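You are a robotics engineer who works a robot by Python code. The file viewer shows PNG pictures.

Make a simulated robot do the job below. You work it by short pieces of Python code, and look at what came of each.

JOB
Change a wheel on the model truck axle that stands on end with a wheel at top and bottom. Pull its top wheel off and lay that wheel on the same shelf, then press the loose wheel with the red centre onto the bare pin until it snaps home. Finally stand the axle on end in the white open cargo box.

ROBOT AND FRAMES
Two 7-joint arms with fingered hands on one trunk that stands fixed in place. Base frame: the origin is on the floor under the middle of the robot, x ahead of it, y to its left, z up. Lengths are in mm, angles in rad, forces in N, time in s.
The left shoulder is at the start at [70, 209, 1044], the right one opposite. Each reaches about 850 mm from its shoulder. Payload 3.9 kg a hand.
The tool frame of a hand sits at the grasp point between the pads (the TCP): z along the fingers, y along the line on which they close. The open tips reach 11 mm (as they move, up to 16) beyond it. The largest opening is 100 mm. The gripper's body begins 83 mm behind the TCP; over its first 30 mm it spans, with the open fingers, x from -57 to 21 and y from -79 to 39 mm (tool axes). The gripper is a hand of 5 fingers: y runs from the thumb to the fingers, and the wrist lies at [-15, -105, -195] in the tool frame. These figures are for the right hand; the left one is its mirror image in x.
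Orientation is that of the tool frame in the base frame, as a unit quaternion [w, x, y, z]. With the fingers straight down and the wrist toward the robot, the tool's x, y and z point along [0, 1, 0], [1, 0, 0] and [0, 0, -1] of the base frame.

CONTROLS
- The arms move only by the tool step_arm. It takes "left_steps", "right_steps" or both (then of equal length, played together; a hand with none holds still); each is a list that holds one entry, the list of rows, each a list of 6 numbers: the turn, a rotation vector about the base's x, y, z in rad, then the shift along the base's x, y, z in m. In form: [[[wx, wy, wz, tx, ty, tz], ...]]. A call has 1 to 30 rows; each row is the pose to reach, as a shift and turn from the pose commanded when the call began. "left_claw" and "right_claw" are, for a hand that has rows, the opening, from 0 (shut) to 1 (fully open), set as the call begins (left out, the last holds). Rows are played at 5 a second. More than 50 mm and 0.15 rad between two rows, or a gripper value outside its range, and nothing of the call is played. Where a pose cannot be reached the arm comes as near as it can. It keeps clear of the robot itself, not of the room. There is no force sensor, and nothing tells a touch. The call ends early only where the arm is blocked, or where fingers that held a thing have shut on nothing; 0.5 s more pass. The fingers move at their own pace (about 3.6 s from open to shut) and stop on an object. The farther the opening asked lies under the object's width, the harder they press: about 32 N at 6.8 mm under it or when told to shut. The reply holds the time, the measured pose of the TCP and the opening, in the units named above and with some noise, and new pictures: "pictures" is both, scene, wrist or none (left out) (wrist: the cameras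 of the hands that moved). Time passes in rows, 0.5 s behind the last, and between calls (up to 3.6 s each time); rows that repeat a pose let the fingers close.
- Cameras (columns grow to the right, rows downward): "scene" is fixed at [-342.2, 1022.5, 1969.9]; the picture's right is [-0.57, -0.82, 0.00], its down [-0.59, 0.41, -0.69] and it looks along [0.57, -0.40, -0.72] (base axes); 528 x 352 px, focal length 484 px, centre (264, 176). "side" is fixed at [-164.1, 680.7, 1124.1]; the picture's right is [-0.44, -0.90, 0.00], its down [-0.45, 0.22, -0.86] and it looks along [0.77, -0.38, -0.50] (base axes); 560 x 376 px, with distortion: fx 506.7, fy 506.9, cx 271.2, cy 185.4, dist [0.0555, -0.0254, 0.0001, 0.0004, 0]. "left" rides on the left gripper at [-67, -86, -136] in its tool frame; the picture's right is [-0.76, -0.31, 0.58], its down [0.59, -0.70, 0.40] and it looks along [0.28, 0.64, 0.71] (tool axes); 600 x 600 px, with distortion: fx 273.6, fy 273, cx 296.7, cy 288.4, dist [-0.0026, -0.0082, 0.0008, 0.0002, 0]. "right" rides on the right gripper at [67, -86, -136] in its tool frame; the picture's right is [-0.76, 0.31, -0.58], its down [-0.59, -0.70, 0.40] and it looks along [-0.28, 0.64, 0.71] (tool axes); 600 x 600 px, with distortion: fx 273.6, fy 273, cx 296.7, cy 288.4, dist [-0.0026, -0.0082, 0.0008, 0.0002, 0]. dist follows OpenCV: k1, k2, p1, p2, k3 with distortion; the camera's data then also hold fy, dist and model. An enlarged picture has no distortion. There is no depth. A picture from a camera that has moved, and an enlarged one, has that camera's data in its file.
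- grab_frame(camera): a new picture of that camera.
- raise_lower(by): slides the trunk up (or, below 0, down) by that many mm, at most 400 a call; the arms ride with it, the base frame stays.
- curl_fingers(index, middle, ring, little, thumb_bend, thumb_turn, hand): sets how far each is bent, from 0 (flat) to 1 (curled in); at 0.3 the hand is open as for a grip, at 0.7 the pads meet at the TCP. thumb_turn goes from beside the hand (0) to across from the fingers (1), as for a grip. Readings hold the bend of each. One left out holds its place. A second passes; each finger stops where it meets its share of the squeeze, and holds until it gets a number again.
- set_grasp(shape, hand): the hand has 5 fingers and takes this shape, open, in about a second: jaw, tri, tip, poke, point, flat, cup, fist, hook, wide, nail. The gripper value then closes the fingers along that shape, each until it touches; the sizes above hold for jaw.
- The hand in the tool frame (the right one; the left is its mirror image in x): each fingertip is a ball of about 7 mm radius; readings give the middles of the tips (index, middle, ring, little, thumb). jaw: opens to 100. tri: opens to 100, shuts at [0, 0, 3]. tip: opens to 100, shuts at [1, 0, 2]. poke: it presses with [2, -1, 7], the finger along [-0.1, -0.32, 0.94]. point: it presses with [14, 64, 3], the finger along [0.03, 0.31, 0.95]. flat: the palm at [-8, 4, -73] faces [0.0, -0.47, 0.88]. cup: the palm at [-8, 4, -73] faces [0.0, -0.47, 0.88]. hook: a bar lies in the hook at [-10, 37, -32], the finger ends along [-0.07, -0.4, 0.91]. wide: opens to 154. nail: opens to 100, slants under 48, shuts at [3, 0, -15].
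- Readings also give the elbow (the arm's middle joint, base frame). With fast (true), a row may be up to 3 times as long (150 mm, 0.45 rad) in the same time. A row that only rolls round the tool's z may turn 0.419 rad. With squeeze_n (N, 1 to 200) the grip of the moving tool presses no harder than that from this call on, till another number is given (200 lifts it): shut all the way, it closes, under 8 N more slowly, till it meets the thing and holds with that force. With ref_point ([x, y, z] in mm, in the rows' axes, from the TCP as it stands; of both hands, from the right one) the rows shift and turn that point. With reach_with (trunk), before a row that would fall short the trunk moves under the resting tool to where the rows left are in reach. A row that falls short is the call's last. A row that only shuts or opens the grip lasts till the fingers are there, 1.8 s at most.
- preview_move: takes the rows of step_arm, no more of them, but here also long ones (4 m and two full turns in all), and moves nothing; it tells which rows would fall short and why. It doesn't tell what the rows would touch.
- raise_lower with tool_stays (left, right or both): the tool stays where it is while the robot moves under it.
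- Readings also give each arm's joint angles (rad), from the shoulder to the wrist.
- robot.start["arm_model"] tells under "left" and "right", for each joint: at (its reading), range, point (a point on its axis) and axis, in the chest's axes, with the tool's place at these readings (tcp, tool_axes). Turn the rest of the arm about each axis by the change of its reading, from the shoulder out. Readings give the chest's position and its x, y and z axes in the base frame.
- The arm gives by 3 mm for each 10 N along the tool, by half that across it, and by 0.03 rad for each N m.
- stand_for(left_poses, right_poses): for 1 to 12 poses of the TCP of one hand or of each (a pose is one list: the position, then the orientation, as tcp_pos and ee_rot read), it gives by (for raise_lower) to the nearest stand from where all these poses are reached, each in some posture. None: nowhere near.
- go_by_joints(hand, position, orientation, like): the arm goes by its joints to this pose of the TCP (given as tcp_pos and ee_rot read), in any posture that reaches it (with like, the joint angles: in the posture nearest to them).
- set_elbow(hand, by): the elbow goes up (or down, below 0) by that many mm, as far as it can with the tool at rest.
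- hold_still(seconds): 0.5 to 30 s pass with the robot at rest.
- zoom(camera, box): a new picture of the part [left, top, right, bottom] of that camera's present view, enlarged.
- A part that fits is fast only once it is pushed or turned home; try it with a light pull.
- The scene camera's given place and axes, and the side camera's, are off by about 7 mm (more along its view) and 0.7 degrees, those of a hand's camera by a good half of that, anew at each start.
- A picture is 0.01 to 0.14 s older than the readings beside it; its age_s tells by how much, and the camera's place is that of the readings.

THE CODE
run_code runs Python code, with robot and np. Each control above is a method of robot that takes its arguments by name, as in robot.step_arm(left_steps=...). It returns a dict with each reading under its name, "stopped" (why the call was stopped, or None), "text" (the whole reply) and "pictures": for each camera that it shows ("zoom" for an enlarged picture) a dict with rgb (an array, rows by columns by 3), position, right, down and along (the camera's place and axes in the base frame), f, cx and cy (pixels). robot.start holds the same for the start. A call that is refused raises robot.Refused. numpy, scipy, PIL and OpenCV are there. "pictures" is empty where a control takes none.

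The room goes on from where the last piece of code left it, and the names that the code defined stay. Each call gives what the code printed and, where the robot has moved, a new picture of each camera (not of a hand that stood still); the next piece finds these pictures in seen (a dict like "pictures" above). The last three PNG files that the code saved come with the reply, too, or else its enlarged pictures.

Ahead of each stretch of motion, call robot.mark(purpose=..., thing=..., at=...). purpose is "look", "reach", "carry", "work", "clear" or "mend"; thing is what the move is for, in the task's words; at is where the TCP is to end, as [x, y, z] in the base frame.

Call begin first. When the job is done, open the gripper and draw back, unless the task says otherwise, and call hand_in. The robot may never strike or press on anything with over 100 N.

Request:
begin()

```text
The code runs in /workdir/runs/start0.
clock: 0.0
left_tcp_pos: [379.9, 454.5, 852.6]
left_ee_rot: [0.0, 0.558, 0.83, 0.001]
left_gripper_width: 99.8
left_shape: jaw
left_bend: [0.3, 0.3, 0.3, 0.3, 0.3, 0.98]
left_fingertips: [[-6.3, 54.5, -0.4], [10.8, 57.6, 3.8], [27.1, 58.9, -0.1], [42.7, 54.2, -21.2], [0.2, -58.6, 3.1]]
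left_joint angles: [2.635, -0.124, -0.913, 2.337, -1.532, 0.752, 1.049]
left_elbow: [227.1, 194.9, 1287.8]
right_tcp_pos: [500.2, -0.2, 847.1]
right_ee_rot: [0.001, 0.558, 0.83, 0.002]
right_gripper_width: 100.0
right_shape: jaw
right_bend: [0.3, 0.3, 0.3, 0.3, 0.3, 0.98]
right_fingertips: [[5.9, 55.1, 0.4], [-11.0, 56.8, 4.5], [-29.0, 57.4, 0.3], [-43.5, 52.8, -21.8], [0.0, -57.8, 3.2]]
right_joint angles: [2.738, -0.143, 0.408, 2.075, 1.415, 0.063, -1.433]
right_elbow: [204.7, -156.5, 1294.5]
trunk travel left (down, up): [-686.0, 154.0]
chest position: [-1.0, -0.0, 1044.2]
chest axes: [[1.0, 0.0, 0.0], [0.0, 1.0, 0.0], [0.0, 0.0, 1.0]]
at 0 s; pictures: scene, right, left, side
```

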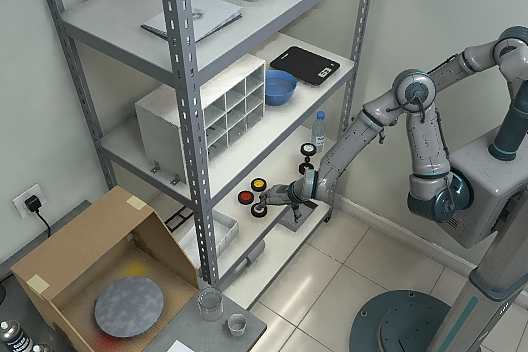

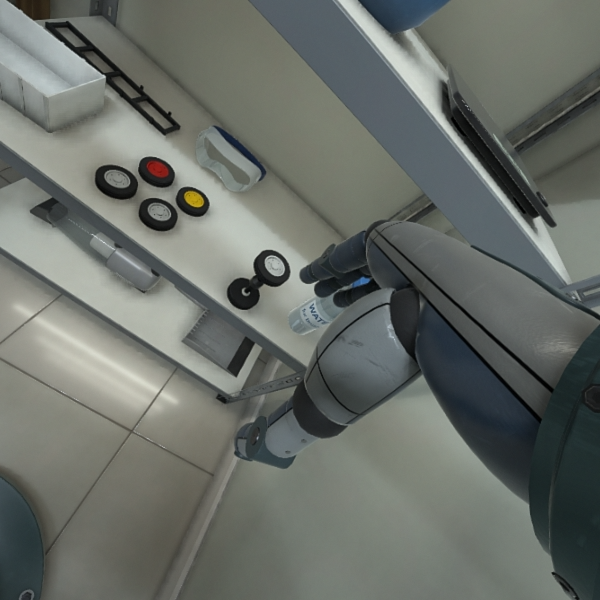

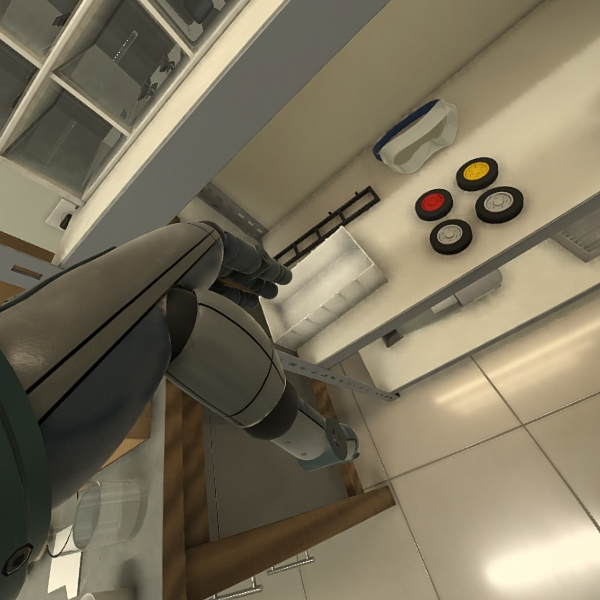

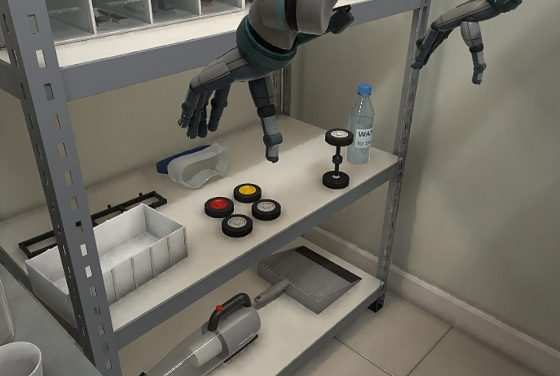

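```python
import json
s=robot.start
print(s.keys())
for k,v in s.items():
    if k not in('pictures','text'): print(k,v)
for k,p in s['pictures'].items():
    print(k,{a:(b if a!='rgb' else b.shape) for a,b in p.items()})
from PIL import Image
z1=robot.zoom(camera='side',box=[300,110,390,200])
z2=robot.zoom(camera='side',box=[190,165,300,250])
z3=robot.zoom(camera='right',box=[210,230,310,330])
print(z1['pictures']['zoom']['rgb'].shape,{a:b for a,b in z1['pictures']['zoom'].items() if a!='rgb'})
```

```text
dict_keys(['stopped', 'text', 'clock', 'left_tcp_pos', 'left_ee_rot', 'left_gripper_width', 'left_shape', 'left_bend', 'left_fingertips', 'left_joint angles', 'left_elbow', 'right_tcp_pos', 'right_ee_rot', 'right_gripper_width', 'right_shape', 'right_bend', 'right_fingertips', 'right_joint angles', 'right_elbow', 'trunk travel left (down, up)', 'chest position', 'chest axes', 'pictures', 'arm_model'])
stopped None
clock 0.0
left_tcp_pos [379.9, 454.5, 852.6]
left_ee_rot [0.0, 0.558, 0.83, 0.001]
left_gripper_width 99.8
left_shape jaw
left_bend [0.3, 0.3, 0.3, 0.3, 0.3, 0.98]
left_fingertips [[-6.3, 54.5, -0.4], [10.8, 57.6, 3.8], [27.1, 58.9, -0.1], [42.7, 54.2, -21.2], [0.2, -58.6, 3.1]]
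left_joint angles [2.635, -0.124, -0.913, 2.337, -1.532, 0.752, 1.049]
left_elbow [227.1, 194.9, 1287.8]
right_tcp_pos [500.2, -0.2, 847.1]
right_ee_rot [0.001, 0.558, 0.83, 0.002]
right_gripper_width 100.0
right_shape jaw
right_bend [0.3, 0.3, 0.3, 0.3, 0.3, 0.98]
right_fingertips [[5.9, 55.1, 0.4], [-11.0, 56.8, 4.5], [-29.0, 57.4, 0.3], [-43.5, 52.8, -21.8], [0.0, -57.8, 3.2]]
right_joint angles [2.738, -0.143, 0.408, 2.075, 1.415, 0.063, -1.433]
right_elbow [204.7, -156.5, 1294.5]
trunk travel left (down, up) [-686.0, 154.0]
chest position [-1.0, -0.0, 1044.2]
chest axes [[1.0, 0.0, 0.0], [0.0, 1.0, 0.0], [0.0, 0.0, 1.0]]
arm_model {'left': {'at': [2.6351, -0.12374, -0.91281, 2.33682, -1.53257, 0.75171, 1.04894], 'range': [[-1.15192, 2.96706], [-0.40143, 2.56563], [-2.56563, 2.56563], [0.03491, 2.51327], [-2.86234, 2.86234], [-2.86234, 2.86234], [-3.00197, 3.00197]], 'point': [[70.0, 139.5, 0.0], [70.0, 208.7, 0.0], [111.6, 198.1, 75.0], [226.0, 196.5, 243.8], [257.5, 280.2, 176.7], [277.1, 429.4, 4.0], [307.8, 441.9, -39.9]], 'axis': [[0.0, -1.0, 0.0], [-0.8744, 0.0, 0.4852], [-0.4815, 0.1234, -0.8677], [-0.6552, 0.6069, 0.4499], [-0.0857, -0.6514, 0.7539], [-0.6706, -0.74, -0.0521], [-0.5571, -0.2273, 0.7987]], 'slides': [False, False, False, False, False, False, False], 'tcp': [380.2, 455.3, -191.0], 'tool_axes': [[-0.3779, 0.9258, -0.0001], [0.9258, 0.3779, -0.0001], [-0.0001, -0.0001, -1.0]]}, 'right': {'at': [2.73912, -0.14347, 0.40753, 2.07502, 1.41529, 0.06231, -1.43239], 'range': [[-1.15192, 2.96706], [-0.40143, 2.56563], [-2.56563, 2.56563], [0.03491, 2.51327], [-2.86234, 2.86234], [-2.86234, 2.86234], [-3.00197, 3.00197]], 'point': [[70.0, -139.5, 0.0], [70.0, -208.7, 0.0], [103.5, -196.4, 78.7], [206.1, -155.9, 250.2], [285.4, -117.0, 181.6], [407.5, -54.1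, -1.8], [438.3, -41.6, -45.6]], 'axis': [[0.0, -1.0, 0.0], [0.9201, 0.0, -0.3917], [0.3877, 0.143, 0.9106], [-0.4162, 0.9086, 0.0345], [0.5328, 0.2744, -0.8005], [-0.3081, -0.2538, -0.9169], [0.5598, 0.2278, -0.7967]], 'slides': [False, False, False, False, False, False, False], 'tcp': [499.8, -0.3, -196.4], 'tool_axes': [[-0.3766, 0.9264, 0.0003], [0.9264, 0.3766, 0.0032], [0.0029, 0.0015, -1.0]]}}
scene {'position': array([-342.2, 1022.5, 1969.9]), 'right': array([-0.5718, -0.8204,  0.    ]), 'down': array([-0.5923,  0.4128, -0.692 ]), 'along': array([ 0.5677, -0.3957, -0.7219]), 'f': 483.6, 'cx': 264.0, 'cy': 176.0, 'age_s': 0.033, 'rgb': (352, 528, 3)}
right {'position': array([394.7,  28.3, 983. ]), 'right': array([ 0.5672, -0.5867,  0.5779]), 'down': array([-0.4283, -0.8096, -0.4015]), 'along': array([ 0.7034, -0.0199, -0.7105]), 'f': 273.6, 'cx': 296.7, 'cy': 288.4, 'fy': 273.0, 'dist': array([-0.0026, -0.0082,  0.0008,  0.0002,  0.    ]), 'model': 'radial', 'age_s': 0.036, 'rgb': (600, 600, 3)}
left {'position': array([325.7, 362. , 989.1]), 'right': array([ 0.0018, -0.8173, -0.5762]), 'down': array([-0.8735,  0.2793, -0.3988]), 'along': array([ 0.4869,  0.5041, -0.7134]), 'f': 273.6, 'cx': 296.7, 'cy': 288.4, 'fy': 273.0, 'dist': array([-0.0026, -0.0082,  0.0008,  0.0002,  0.    ]), 'model': 'radial', 'age_s': 0.019, 'rgb': (600, 600, 3)}
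side {'position': array([-164.1,  680.7, 1124.1]), 'right': array([-0.4441, -0.896 ,  0.    ]), 'down': array([-0.4522,  0.2242, -0.8633]), 'along': array([ 0.7735, -0.3834, -0.5047]), 'f': 506.7, 'cx': 271.2, 'cy': 185.4, 'fy': 506.9, 'dist': array([ 0.0555, -0.0254,  0.0001,  0.0004,  0.    ]), 'model': 'radial', 'age_s': 0.028, 'rgb': (376, 560, 3)}
(375, 560, 3) {'position': array([-164.1,  680.7, 1124.1]), 'right': array([-0.4441, -0.896 ,  0.    ]), 'down': array([-0.4522,  0.2242, -0.8633]), 'along': array([ 0.7735, -0.3834, -0.5047]), 'f': 2116.5, 'cx': -27.5, 'cy': 314.3, 'age_s': 0.028}
at 0 s; pictures: 002_zoom.png, 003_zoom.png, 004_zoom.png
```

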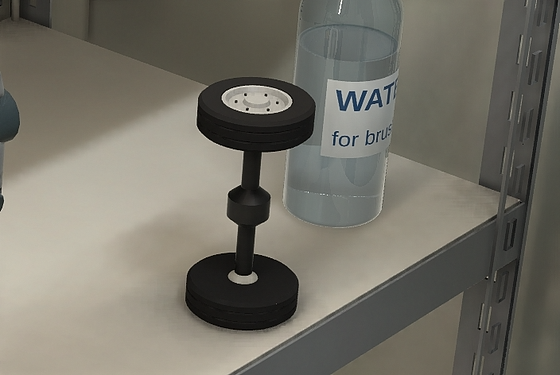

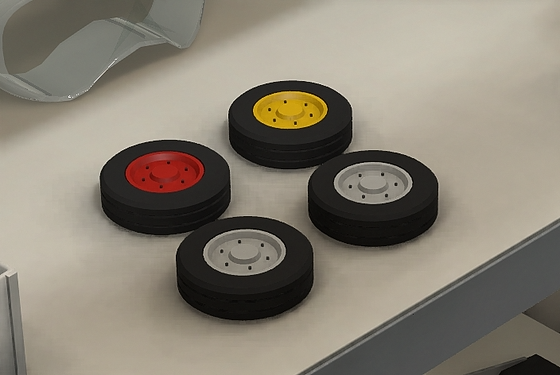

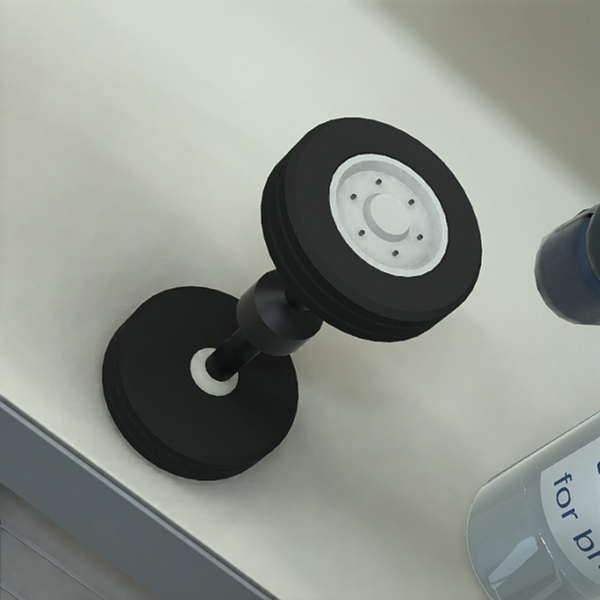

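```python
import cv2
from scipy.spatial.transform import Rotation as Rot
def ray(p,u,v):
    f=p['f'];fy=p.get('fy',f)
    if p.get('dist') is not None:
        K=np.array([[f,0,p['cx']],[0,fy,p['cy']],[0,0,1.]])
        xy=cv2.undistortPoints(np.array([[[u,v]]],float),K,np.array(p['dist'],float))[0,0]
    else: xy=np.array([(u-p['cx'])/f,(v-p['cy'])/fy])
    d=xy[0]*np.array(p['right'])+xy[1]*np.array(p['down'])+np.array(p['along'])
    return np.array(p['position'],float),d/np.linalg.norm(d)
def tri(rays):
    A=np.zeros((3,3));b=np.zeros(3)
    for o,d in rays:
        M=np.eye(3)-np.outer(d,d);A+=M;b+=M@o
    x=np.linalg.solve(A,b)
    return x,[round(float(np.linalg.norm(np.cross(x-o,d))),1) for o,d in rays]
def onz(p,u,v,z):
    o,d=ray(p,u,v);return o+d*(z-o[2])/d[2]
def proj(p,X):
    X=np.atleast_2d(np.array(X,float))-np.array(p['position'])
    c=np.stack([X@np.array(p['right']),X@np.array(p['down']),X@np.array(p['along'])],1)
    f=p['f'];fy=p.get('fy',f)
    K=np.array([[f,0,p['cx']],[0,fy,p['cy']],[0,0,1.]])
    d=np.array(p['dist'],float) if p.get('dist') is not None else np.zeros(5)
    return cv2.projectPoints(c,np.zeros(3),np.zeros(3),K,d)[0][:,0]
def Z(cam,box): return robot.zoom(camera=cam,box=box)['pictures']['zoom']
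sA=z1['pictures']['zoom'];sW=z2['pictures']['zoom'];rA=z3['pictures']['zoom']
S0=robot.start['pictures']
rW=Z('right',[90,130,215,255])
lW=Z('left',[405,140,530,265])
cW=Z('scene',[225,125,335,230])
```

```text
at 0 s; pictures: 005_zoom.png, 006_zoom.png, 007_zoom.png
```

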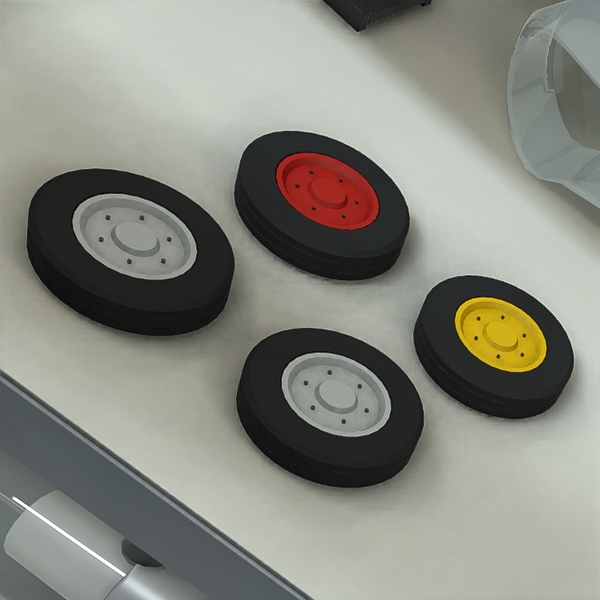

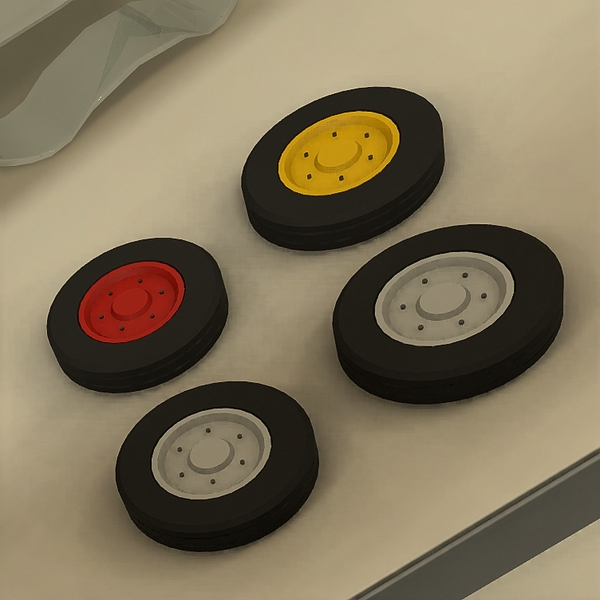

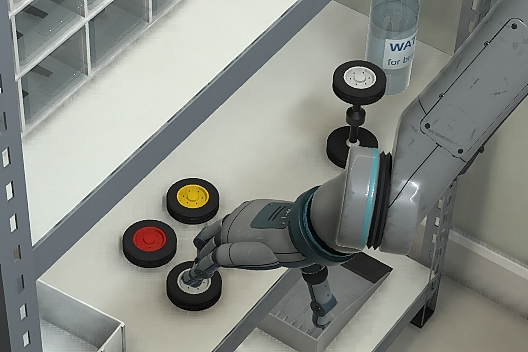

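```python
np.set_printoptions(precision=1,suppress=True,linewidth=150)
obs={'red':[(sW,164.5,171.5),(rW,328,191),(lW,131.5,302),(cW,149.5,239)],
'yel':[(sW,290.5,110.5),(rW,501,334),(lW,339,153.5),(cW,192.5,196)],
'g1':[(sW,244,252),(rW,135,236),(lW,211,454)],
'g2':[(sW,372.5,183),(rW,336,394),(lW,444.5,299)],
'top':[(sA,256.5,99.5),(rA,388.5,215),(cW,359,77)],
'bot':[(sA,243,277),(rA,215,372)]}
for k,o in obs.items():
    print(k,tri([ray(*a) for a in o]))
    if len(o)>2 and k!='top': print('   hands',tri([ray(*a) for a in o[1:3]]))
sB=Z('side',[10,180,200,330]); lB=Z('left',[250,190,410,370]); rB=Z('right',[0,0,200,150])
```

```text
red (array([721.3, 367. , 539.2]), [5.9, 3.9, 1.7, 10.1])
   hands (array([715.7, 366.1, 542.5]), [0.6, 0.6])
yel (array([750.7, 286.7, 538.2]), [6.7, 3.9, 1.4, 9.8])
   hands (array([744.3, 286.4, 543.1]), [0.5, 0.5])
g1 (array([637. , 360.5, 536.2]), [2.1, 1.6, 3.3])
   hands (array([633.5, 357.5, 542.8]), [0.6, 0.6])
g2 (array([666.3, 280.1, 535.6]), [2.9, 1.8, 4.1])
   hands (array([661.9, 277.8, 543.7]), [0.7, 0.7])
top (array([718.9,  69.2, 645.4]), [5.5, 3.2, 7.1])
bot (array([719.1,  70.8, 529.4]), [1.8, 1.8])
at 0 s; pictures: 008_zoom.png, 009_zoom.png, 010_zoom.png
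```

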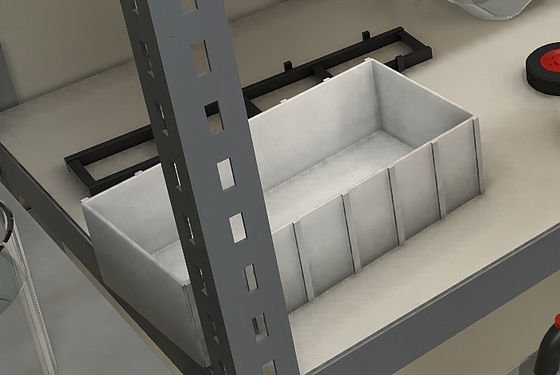

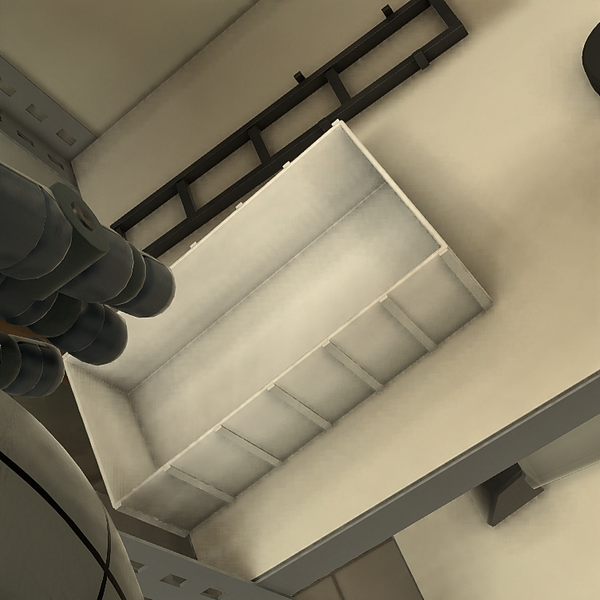

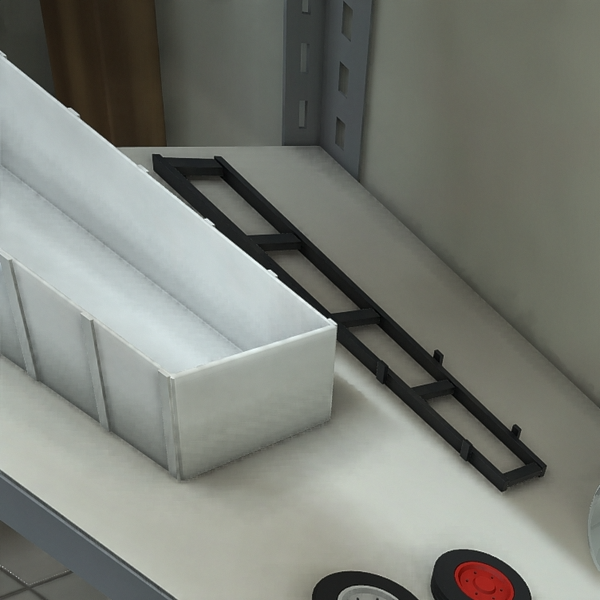

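```python
def up(p,name,k=2):
    im=Image.fromarray(p['rgb']);im.resize((im.width*k,im.height*k),Image.LANCZOS).save(name)
up(S0['side'],'a.png',3);up(S0['scene'],'b.png',3);up(S0['right'],'c.png',2)
```

```text
at 0 s; pictures: a.png, b.png, c.png
```

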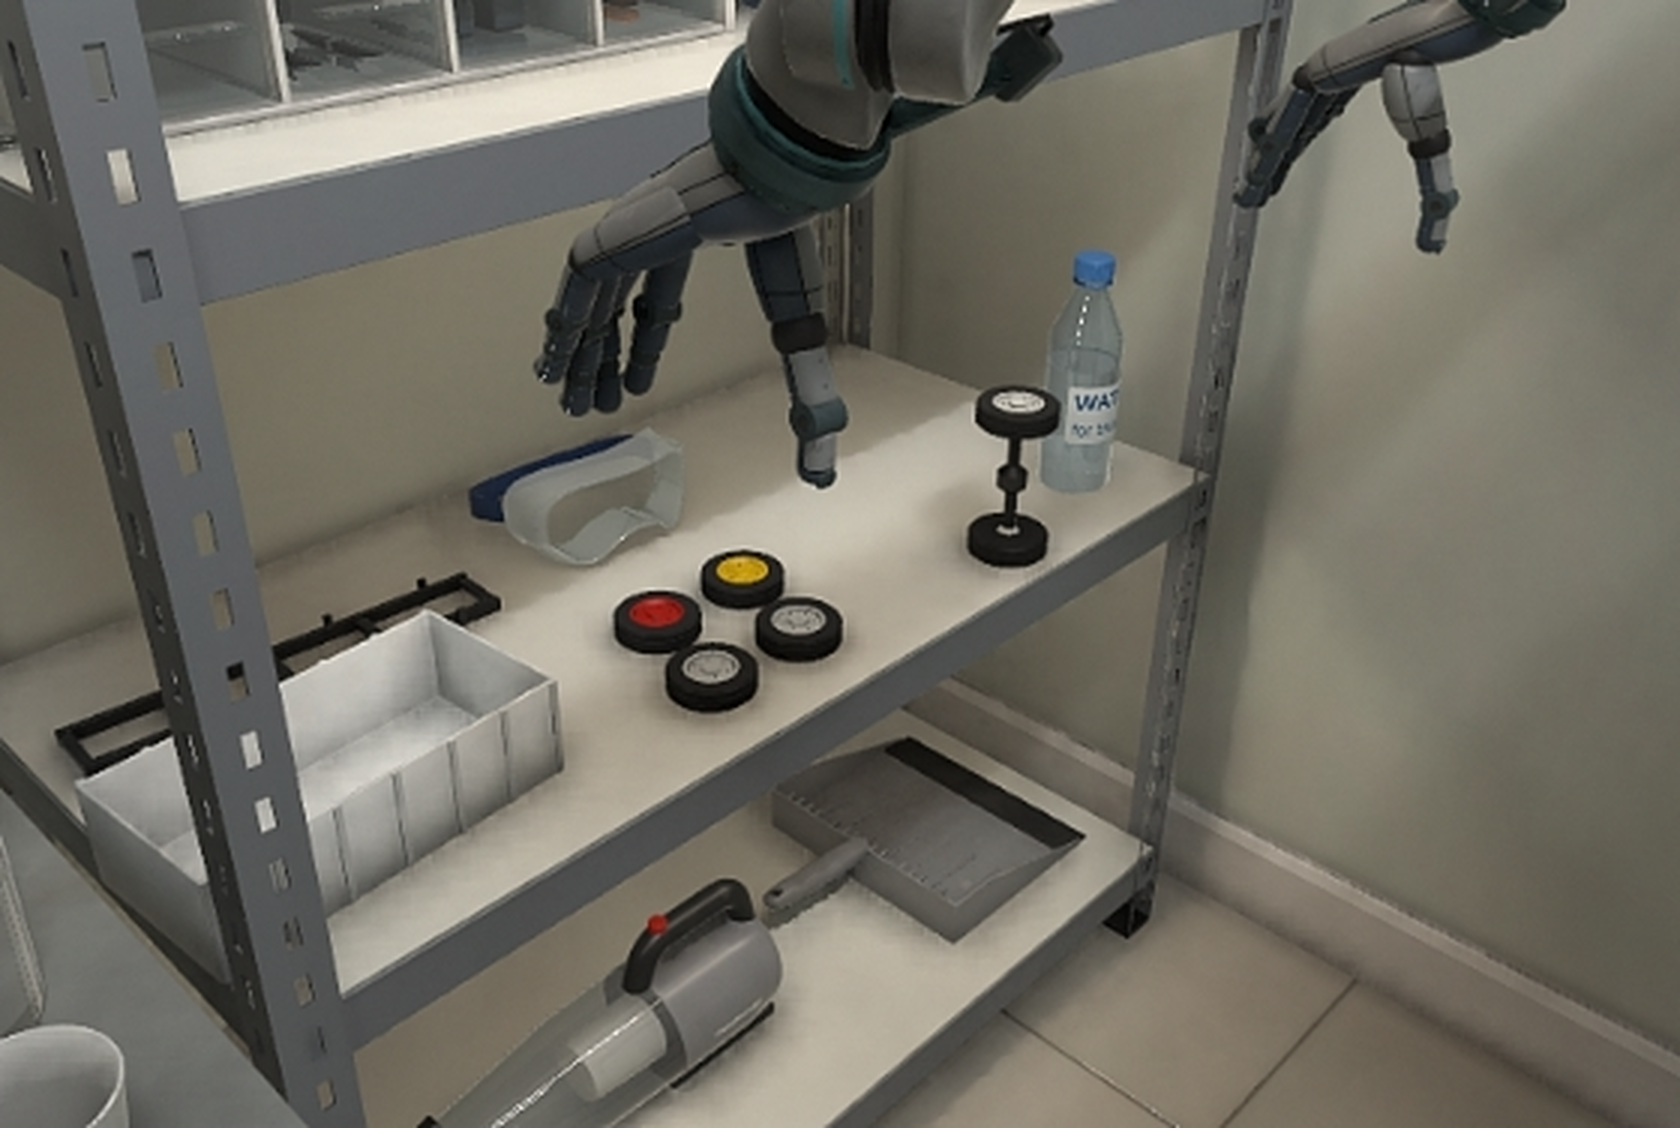

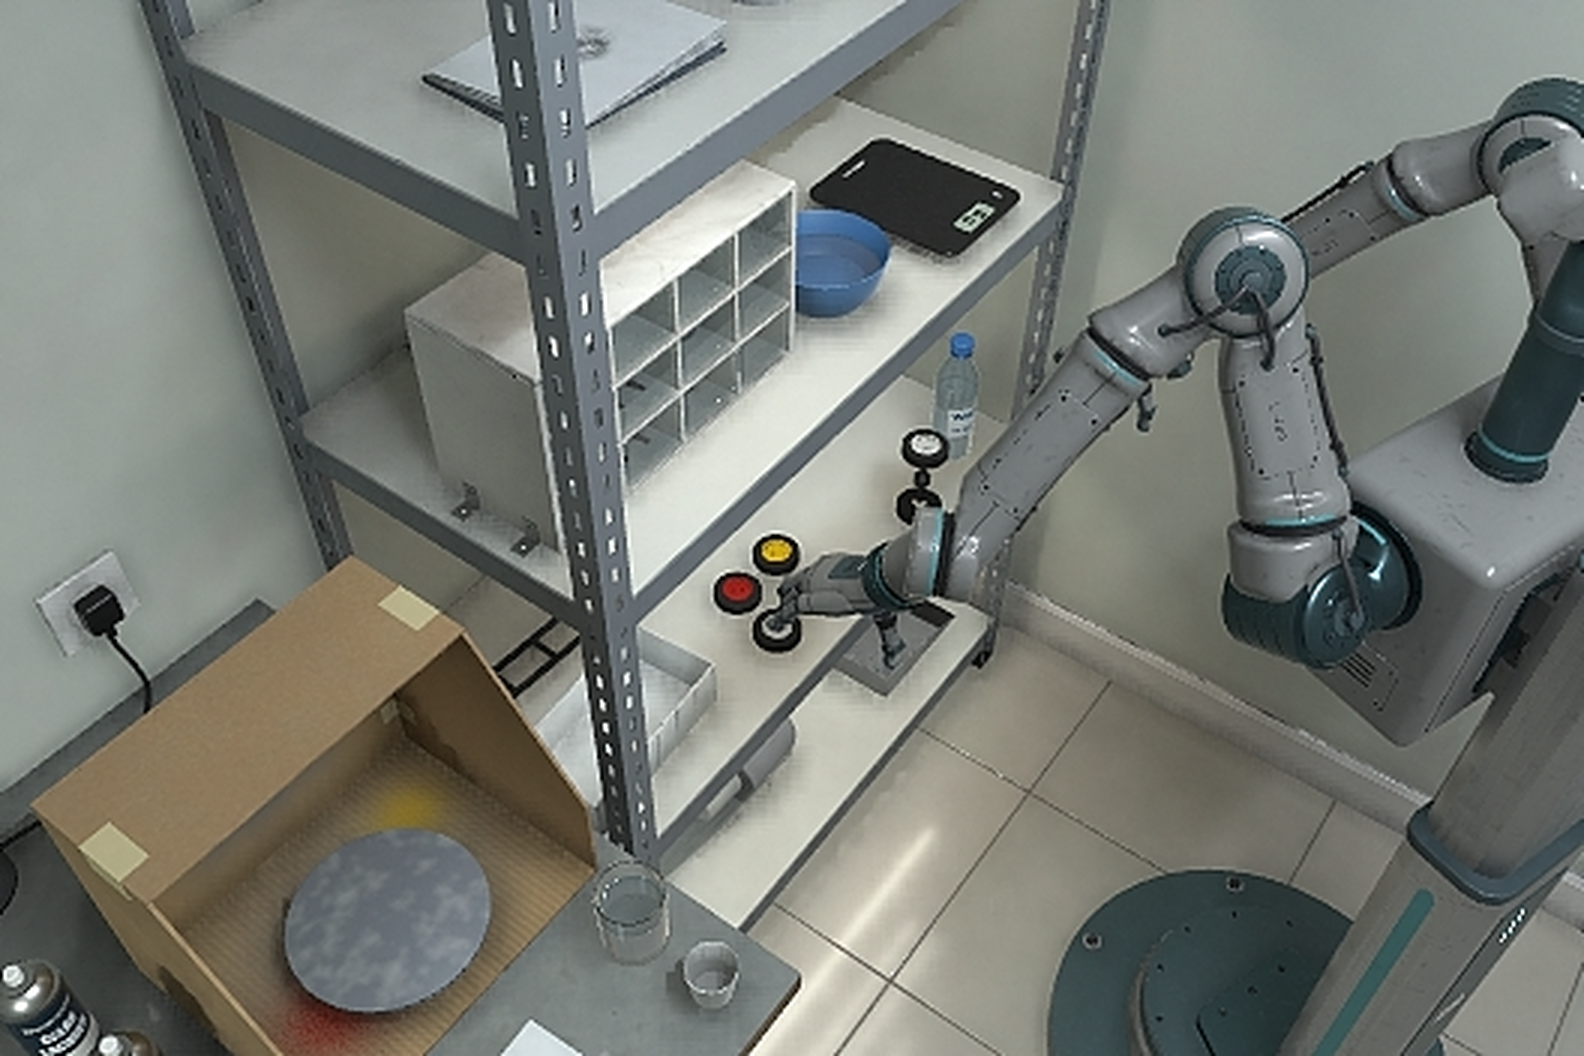

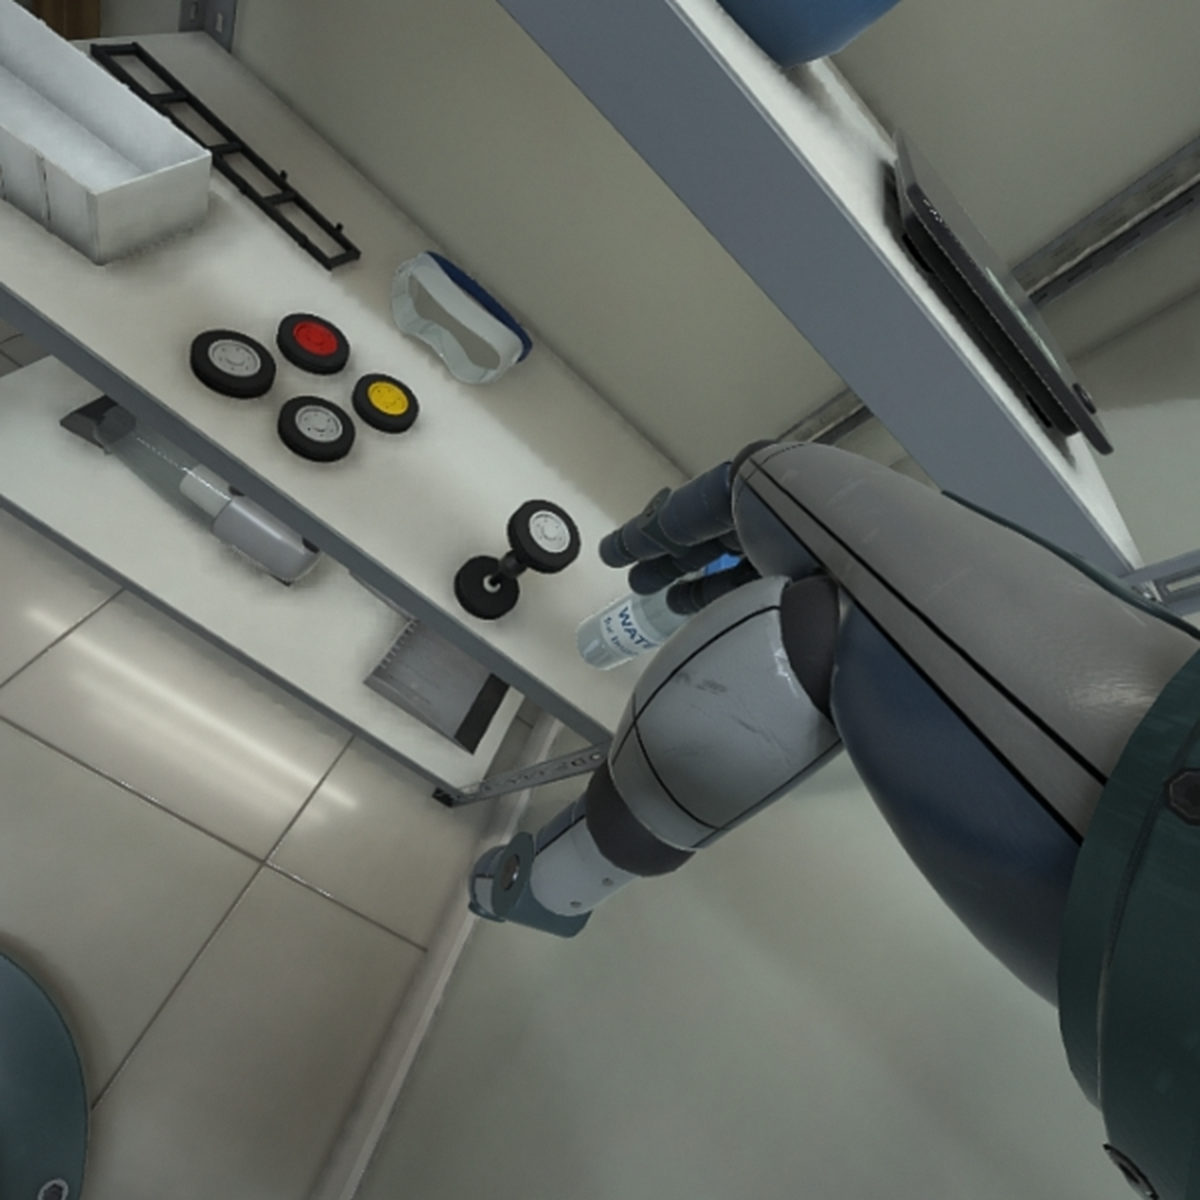

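```python
def Rq(q): return Rot.from_quat([q[1],q[2],q[3],q[0]]).as_matrix()
def qR(R):
    x,y,z,w=Rot.from_matrix(R).as_quat(); return [float(w),float(x),float(y),float(z)]
def tips(st,h): return np.array(st[h+'_tcp_pos'])+np.array(st[h+'_fingertips'])@Rq(st[h+'_ee_rot']).T
def overlay(p,pts,name,k=1,r=3):
    im=cv2.resize(p['rgb'],None,fx=k,fy=k,interpolation=cv2.INTER_CUBIC).copy()
    for u,v in proj(p,pts):
        if abs(u)<5000 and abs(v)<5000: cv2.circle(im,(int(round((u+.5)*k-.5)),int(round((v+.5)*k-.5))),r,(255,0,255),1)
    Image.fromarray(im).save(name)
sL=Z('side',[165,70,295,170]); sR=Z('side',[400,10,500,95])
overlay(sL,tips(s,'left'),'a.png',2);overlay(sR,tips(s,'right'),'b.png',2);overlay(S0['left'],tips(s,'left'),'c.png',2)
```

```text
at 0 s; pictures: a.png, b.png, c.png
```

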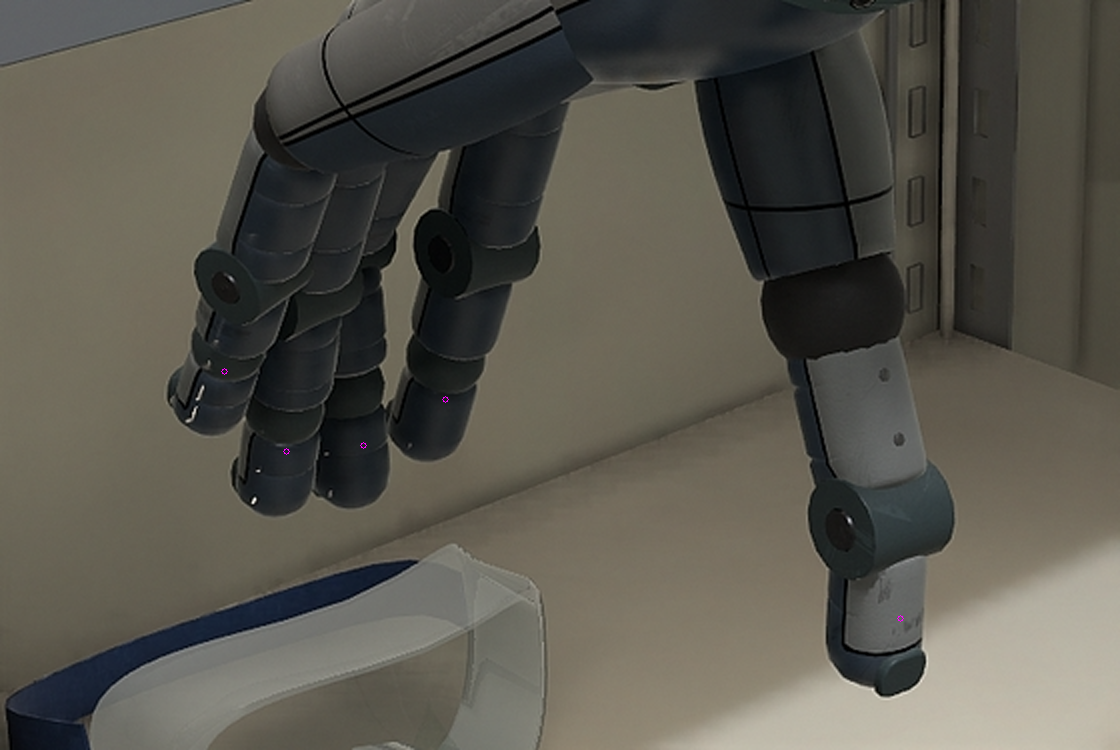

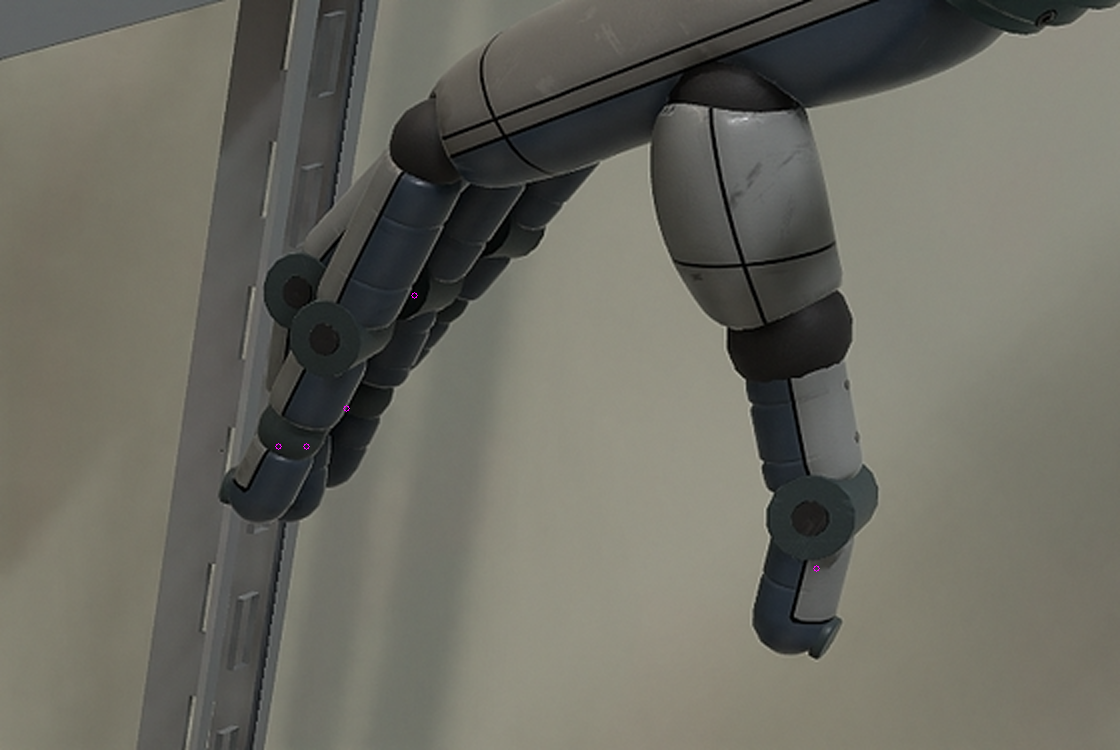

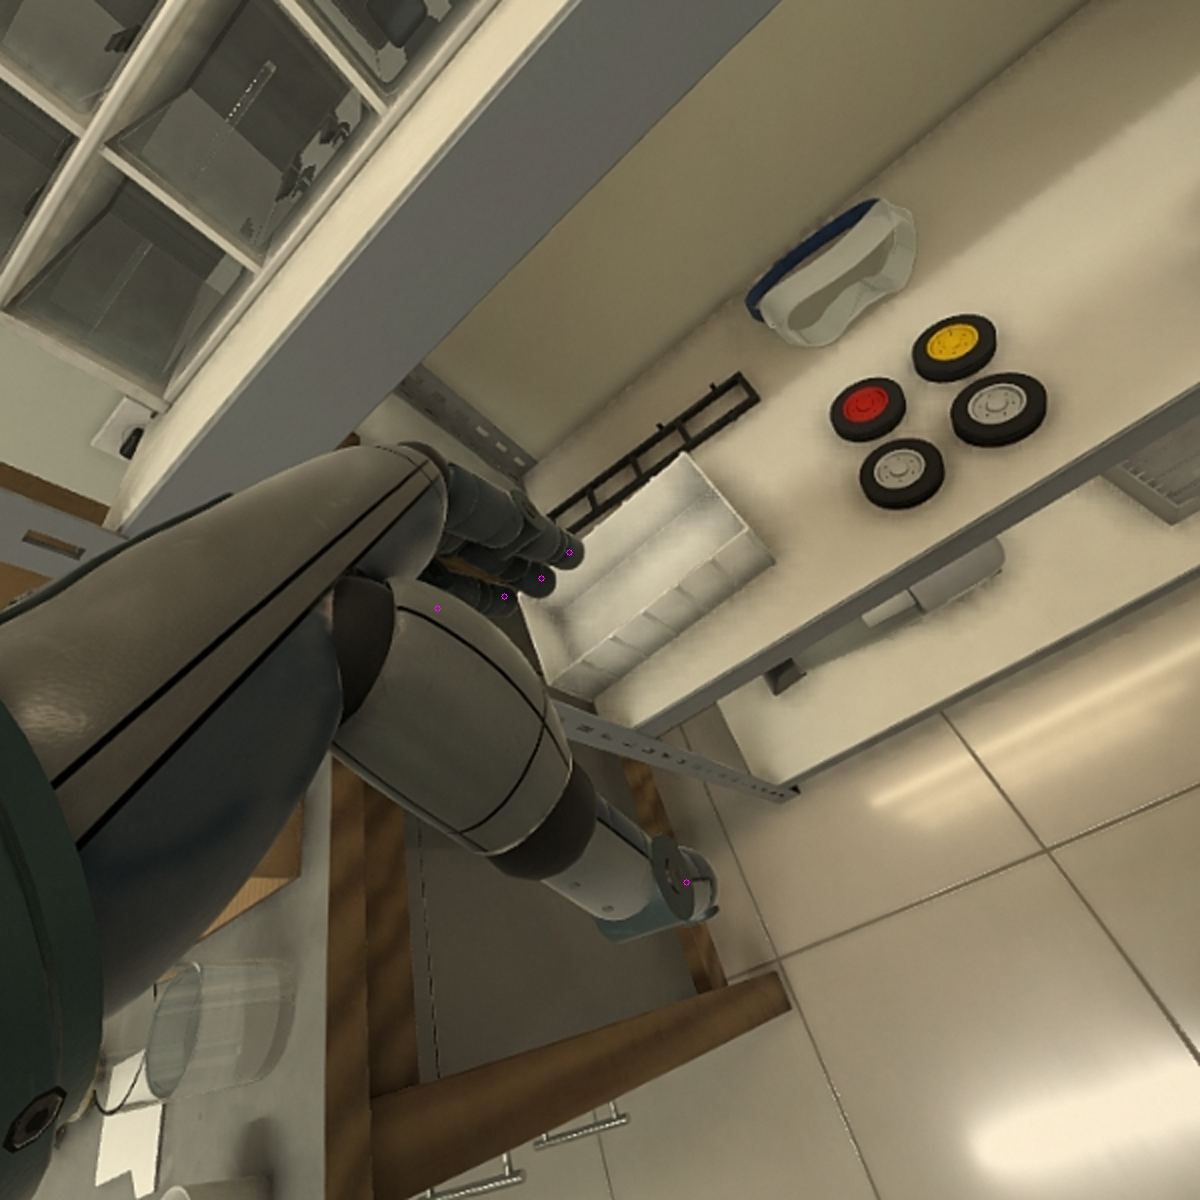

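```python
from scipy.optimize import least_squares
ST=dict(s)
def tag(p,cam,st=None):
    st=st or ST
    p['cam']=cam; p['Rt']=Rq(st[cam+'_ee_rot']) if cam in('left','right') else np.eye(3); return p
for k in S0: tag(S0[k],k)
for p in (sA,sW,sB,sL,sR): tag(p,'side')
for p in (rA,rW,rB): tag(p,'right')
for p in (lW,lB): tag(p,'left')
tag(cW,'scene')
def Z(cam,box): return tag(robot.zoom(camera=cam,box=[int(b) for b in box])['pictures']['zoom'],cam)
def G(cam): return tag(robot.grab_frame(camera=cam)['pictures'][cam],cam)
CAMS=['side','scene','left','right']
COR={c:np.zeros(6) for c in CAMS}
def cor(p,C=None):
    c=(C or COR)[p['cam']];Rt=p['Rt']
    dR=Rot.from_rotvec(Rt@c[:3]).as_matrix()
    q=dict(p);q['position']=np.array(p['position'])+Rt@c[3:]
    for k in('right','down','along'): q[k]=dR@np.array(p[k])
    return q
def k3(x,y,k=3): return ((x+.5)/k-.5,(y+.5)/k-.5)
OBS=dict(obs)
OBS['bFR']=[(sB,369.5,59.5),(lB,340,122.5),(rB,334,323)]
OBS['bNR']=[(sB,475,118),(lB,445,247),(rB,175,376),(S0['scene'],*k3(714,662))]
OBS['bNRb']=[(sB,483,193),(lB,491,305),(rB,180,480)]
OBS['bNL']=[(sB,186,283),(lB,116,508)]
OBS['bFL']=[(sB,82,201),(lB,65,356)]
OBS['cap']=[(S0['side'],*k3(1094,257)),(S0['scene'],*k3(962,340))]
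OBS['tab1']=[(sB,366,32),(lB,386,7),(rB,516,426)]
OBS['tab2']=[(sB,287.5,62),(lB,298,72),(rB,437.5,352)]
OBS['tile']=[(S0['scene'],*k3(1029,791)),(S0['right'],*k3(265,863,2))]
OBS['tile2']=[(S0['scene'],*k3(889,982)),(S0['left'],*k3(1045,850,2))]
KNOWN=[]
tl,tr=tips(s,'left'),tips(s,'right')
KNOWN+=[(sL,*k3(430,427,2),tl[0]),(sL,*k3(354,473,2),tl[1]),(sL,*k3(277,479,2),tl[2]),(sL,*k3(213,399,2),tl[3]),(sL,*k3(872,643,2),tl[4]),
 (sR,*k3(261,491,2),tr[0]),(sR,*k3(789,617,2),tr[4]),
 (lB,146,287,tl[0]),(lB,98,335,tl[1]),(S0['right'],*k3(616,550,2),tr[0]),(S0['right'],*k3(645,578,2),tr[1])]
ZEQ=[['red','yel','g1','g2'],['bFR','bNR','bNL','bFL'],['tab1','tab2']]
ZFIX={'tile':0,'tile2':0}
VERT=[('top','bot')]
def angres(p,u,v,X):
    o,d=ray(p,u,v);e=(X-o);n=np.linalg.norm(e);return np.cross(d,e/n),n
def BA():
    global COR,PT
    names=list(OBS)
    X0=np.array([tri([ray(cor(a[0]),*a[1:]) for a in OBS[n]])[0] for n in names])
    x0=np.concatenate([np.concatenate([COR[c] for c in CAMS]),X0.ravel()])
    def res(x):
        C={c:x[6*i:6*i+6] for i,c in enumerate(CAMS)};X=dict(zip(names,x[24:].reshape(-1,3)))
        r=[]
        for c in CAMS:
            k=1 if c in('side','scene') else .55
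            r+=list(C[c][:3]/(0.008*k))+list(C[c][3:]/(5*k))
        for n in names:
            for p,u,v in OBS[n]:
                e,d=angres(cor(p,C),u,v,X[n])
                sg=np.hypot(0.7/p['f'],0.0015 if p['cam'] in('left','right') else 0.0002)
                if p['cam'] in('left','right'): sg=np.hypot(sg,0.3/d)
                r+=list(e/sg)
        for p,u,v,P in KNOWN:
            e,d=angres(cor(p,C),u,v,P);r+=list(e*d/1.2)
        for g in ZEQ:
            for a in g[1:]: r.append((X[a][2]-X[g[0]][2])/0.3)
        for a,z in ZFIX.items(): r.append((X[a][2]-z)/1)
        for a,b in VERT: r+=list((X[a]-X[b])[:2]/0.4)
        return np.array(r)
    sc=np.concatenate([np.tile([1e-3]*3+[1]*3,4),np.ones(X0.size)])
    o=least_squares(res,x0,x_scale=sc)
    COR={c:o.x[6*i:6*i+6] for i,c in enumerate(CAMS)};PT=dict(zip(names,o.x[24:].reshape(-1,3)))
    cov=np.linalg.inv(o.jac.T@o.jac);sd=np.sqrt(np.diag(cov))[24:].reshape(-1,3)
    print('cost',o.cost)
    for c in CAMS: print(c,np.round(np.degrees(COR[c][:3]),2).tolist(),COR[c][3:])
    for n,d in zip(names,sd): print(n,PT[n],d,[round(float(np.linalg.norm(angres(cor(p),u,v,PT[n])[0])*angres(cor(p),u,v,PT[n])[1]),1) for p,u,v in OBS[n]])
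BA()
```

```text
cost 16.26935058171994
side [-0.52, -0.28, 0.17] [-5.2 -1.2  1.2]
scene [-0.44, 0.58, 0.56] [-2.9  2.6  1.9]
left [-0.17, 0.15, 0.3] [0.1 1.5 2.1]
right [-0.05, 0.15, 0.1] [-1.  -0.1 -0.8]
red [716.6 366.2 543.3] [2.  1.1 1.8] [0.2, 0.2, 0.2, 0.4]
yel [744.7 286.3 543.2] [2.1 1.1 1.8] [0.2, 0.4, 0.5, 0.3]
g1 [634.8 358.4 543.3] [1.7 1.  1.8] [0.1, 0.5, 0.0]
g2 [663.2 278.6 543.3] [1.8 1.  1.8] [0.0, 0.4, 0.2]
top [711.4  70.5 653.7] [2.  1.1 1.6] [0.1, 0.1, 0.6]
bot [711.4  70.4 543.5] [2.  1.1 2. ] [0.1, 0.4]
bFR [704.5 529.8 594.4] [2.2 1.3 1.7] [0.1, 0.6, 1.1]
bNR [593.  479.6 594.3] [1.7 1.  1.7] [0.9, 0.3, 1.0, 4.3]
bNRb [592.1 479.4 524.8] [1.9 1.1 2.1] [0.0, 0.3, 0.5]
bNL [496.5 693.  594.6] [1.6 1.5 1.7] [0.5, 1.3]
bFL [610.8 744.1 594.4] [2.  1.9 1.7] [0.2, 0.7]
cap [788.9 -43.8 727.4] [7.5 5.9 4.4] [0.1, 0.3]
tab1 [835.7 507.1 543.8] [3.  1.6 2.4] [0.1, 0.3, 0.4]
tab2 [814.7 579.5 543.8] [3.  1.7 2.4] [0.2, 1.0, 1.0]
tile [500.5 -40.2   0. ] [3.2 3.  1. ] [0.8, 0.6]
tile2 [364.4 342.    0. ] [3.1 2.9 1. ] [1.6, 1.4]
at 0 s; pictures: none, as the robot has not moved
```

```python
ZS=524
th=np.arctan2(0.3772,0.9261);U=np.array([np.cos(th),np.sin(th),0]);V=np.array([-np.sin(th),np.cos(th),0]);EZ=np.array([0,0,1.])
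def uv(X): X=np.array(X);return np.array([X@U,X@V,X@EZ]).T
def xyz(u,v,z): return u*U+v*V+z*EZ
def onpl(p,u,v,n,c):
    o,d=ray(cor(p),u,v);return o+d*(c-o@n)/(d@n)
sd=S0['side']
for nm,px in dict(frontL=(342,996),frontR=(1196,474),backR=(850,345),back=(260,568),bottle=(1077,474),gog1=(570,565),gog2=(682,520),gog3=(475,520)).items():
    print(nm,uv(onpl(sd,*k3(*px),EZ,ZS)),onpl(sd,*k3(*px),EZ,ZS))
print('front by right',uv(onpl(rW,0,370,EZ,ZS)),uv(onpl(rA,272,598,EZ,ZS)),uv(onpl(lW,600,447,EZ,ZS)),uv(onpl(lB,255,580,EZ,ZS)))
for n in PT: print(n,uv(PT[n]))
uf=uv(onpl(rW,0,370,EZ,ZS))[0]
for nm,px in dict(upLbot=(202,305),upLtop=(180,205),upRbot=(1255,25),lowbeam=(352,1048),postR=(1185,465),postL=(340,995)).items():
    print(nm,uv(onpl(sd,*k3(*px),U,uf)))
print(uv(onpl(S0['right'],249,0,U,uf)),uv(onpl(S0['right'],430,200,U,uf)),uv(onpl(S0['left'],390,0,U,uf)))
def circ(c,r,z,n=60): 
    a=np.linspace(0,2*np.pi,n);return np.stack([c[0]+r*np.cos(a),c[1]+r*np.sin(a),np.full(n,z)],1)
def drawc(p,curves,name,k=2):
    im=cv2.resize(p['rgb'],None,fx=k,fy=k,interpolation=cv2.INTER_CUBIC)
    im=(255*(im/255.)**0.65).astype(np.uint8)
    for c in curves:
        q=(proj(cor(p),c)+.5)*k-.5
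        for u,v in q:
            if abs(u)<5000 and abs(v)<5000: cv2.circle(im,(int(round(u)),int(round(v))),1,(255,0,255),-1)
    Image.fromarray(im).save(name)
A=PT['top']
cs=[circ(A,31,652),circ(A,31,636),circ(A,31,542),circ(A,31,526),circ(A,12,595,24),circ(A,12,583,24),circ(A,5,560,12),circ(A,5,615,12)]
drawc(sA,cs,'a.png');drawc(rA,cs,'b.png');drawc(sW,[circ(PT[n],31,z) for n in('red','yel','g1','g2') for z in(526,541.5)],'c.png')
```

```text
frontL [669.9 419.6 524. ] [462.1 641.3 524. ]
frontR [ 643.2 -427.7  524. ] [ 757.  -153.5  524. ]
backR [1063.6 -452.2  524. ] [1155.6  -17.6  524. ]
back [1101.6  209.6  524. ] [941.1 609.6 524. ]
bottle [ 720.5 -357.7  524. ] [802.2 -59.5 524. ]
gog1 [927.7  45.6 524. ] [842.  392.2 524. ]
gog2 [916.3 -65.2 524. ] [873.2 285.3 524. ]
gog3 [1042.4   49.7  524. ] [946.7 439.2 524. ]
front by right [654.9  87.6 524. ] [ 639.5 -261.1  524. ] [653.2  11.4 524. ] [669.4 422.4 524. ]
red [801.8  68.8 543.3]
yel [797.7 -15.7 543.2]
g1 [723.1  92.4 543.3]
g2 [719.3   7.9 543.3]
top [ 685.4 -203.   653.7]
bot [ 685.4 -203.1  543.5]
bFR [852.3 224.9 594.4]
bNR [730.1 220.4 594.3]
bNRb [729.2 220.6 524.8]
bNL [721.2 454.5 594.6]
bFL [846.3 458.7 594.4]
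cap [ 714.1 -338.1  727.4]
tab1 [965.3 154.4 543.8]
tab2 [973.1 229.3 543.8]
tile [ 448.4 -226.     0. ]
tile2 [466.5 179.3   0. ]
upLbot [654.9 426.5 911.4]
upLtop [654.9 426.8 951. ]
upRbot [ 654.9 -437.   897.4]
lowbeam [654.9 426.9 502.6]
postR [ 654.9 -428.1  528.8]
postL [654.9 427.7 541.2]
[654.9 -23.9 905.3] [ 654.9 -250.4  902.3] [654.9 109.3 906.7]
at 0 s; pictures: a.png, b.png, c.png
```

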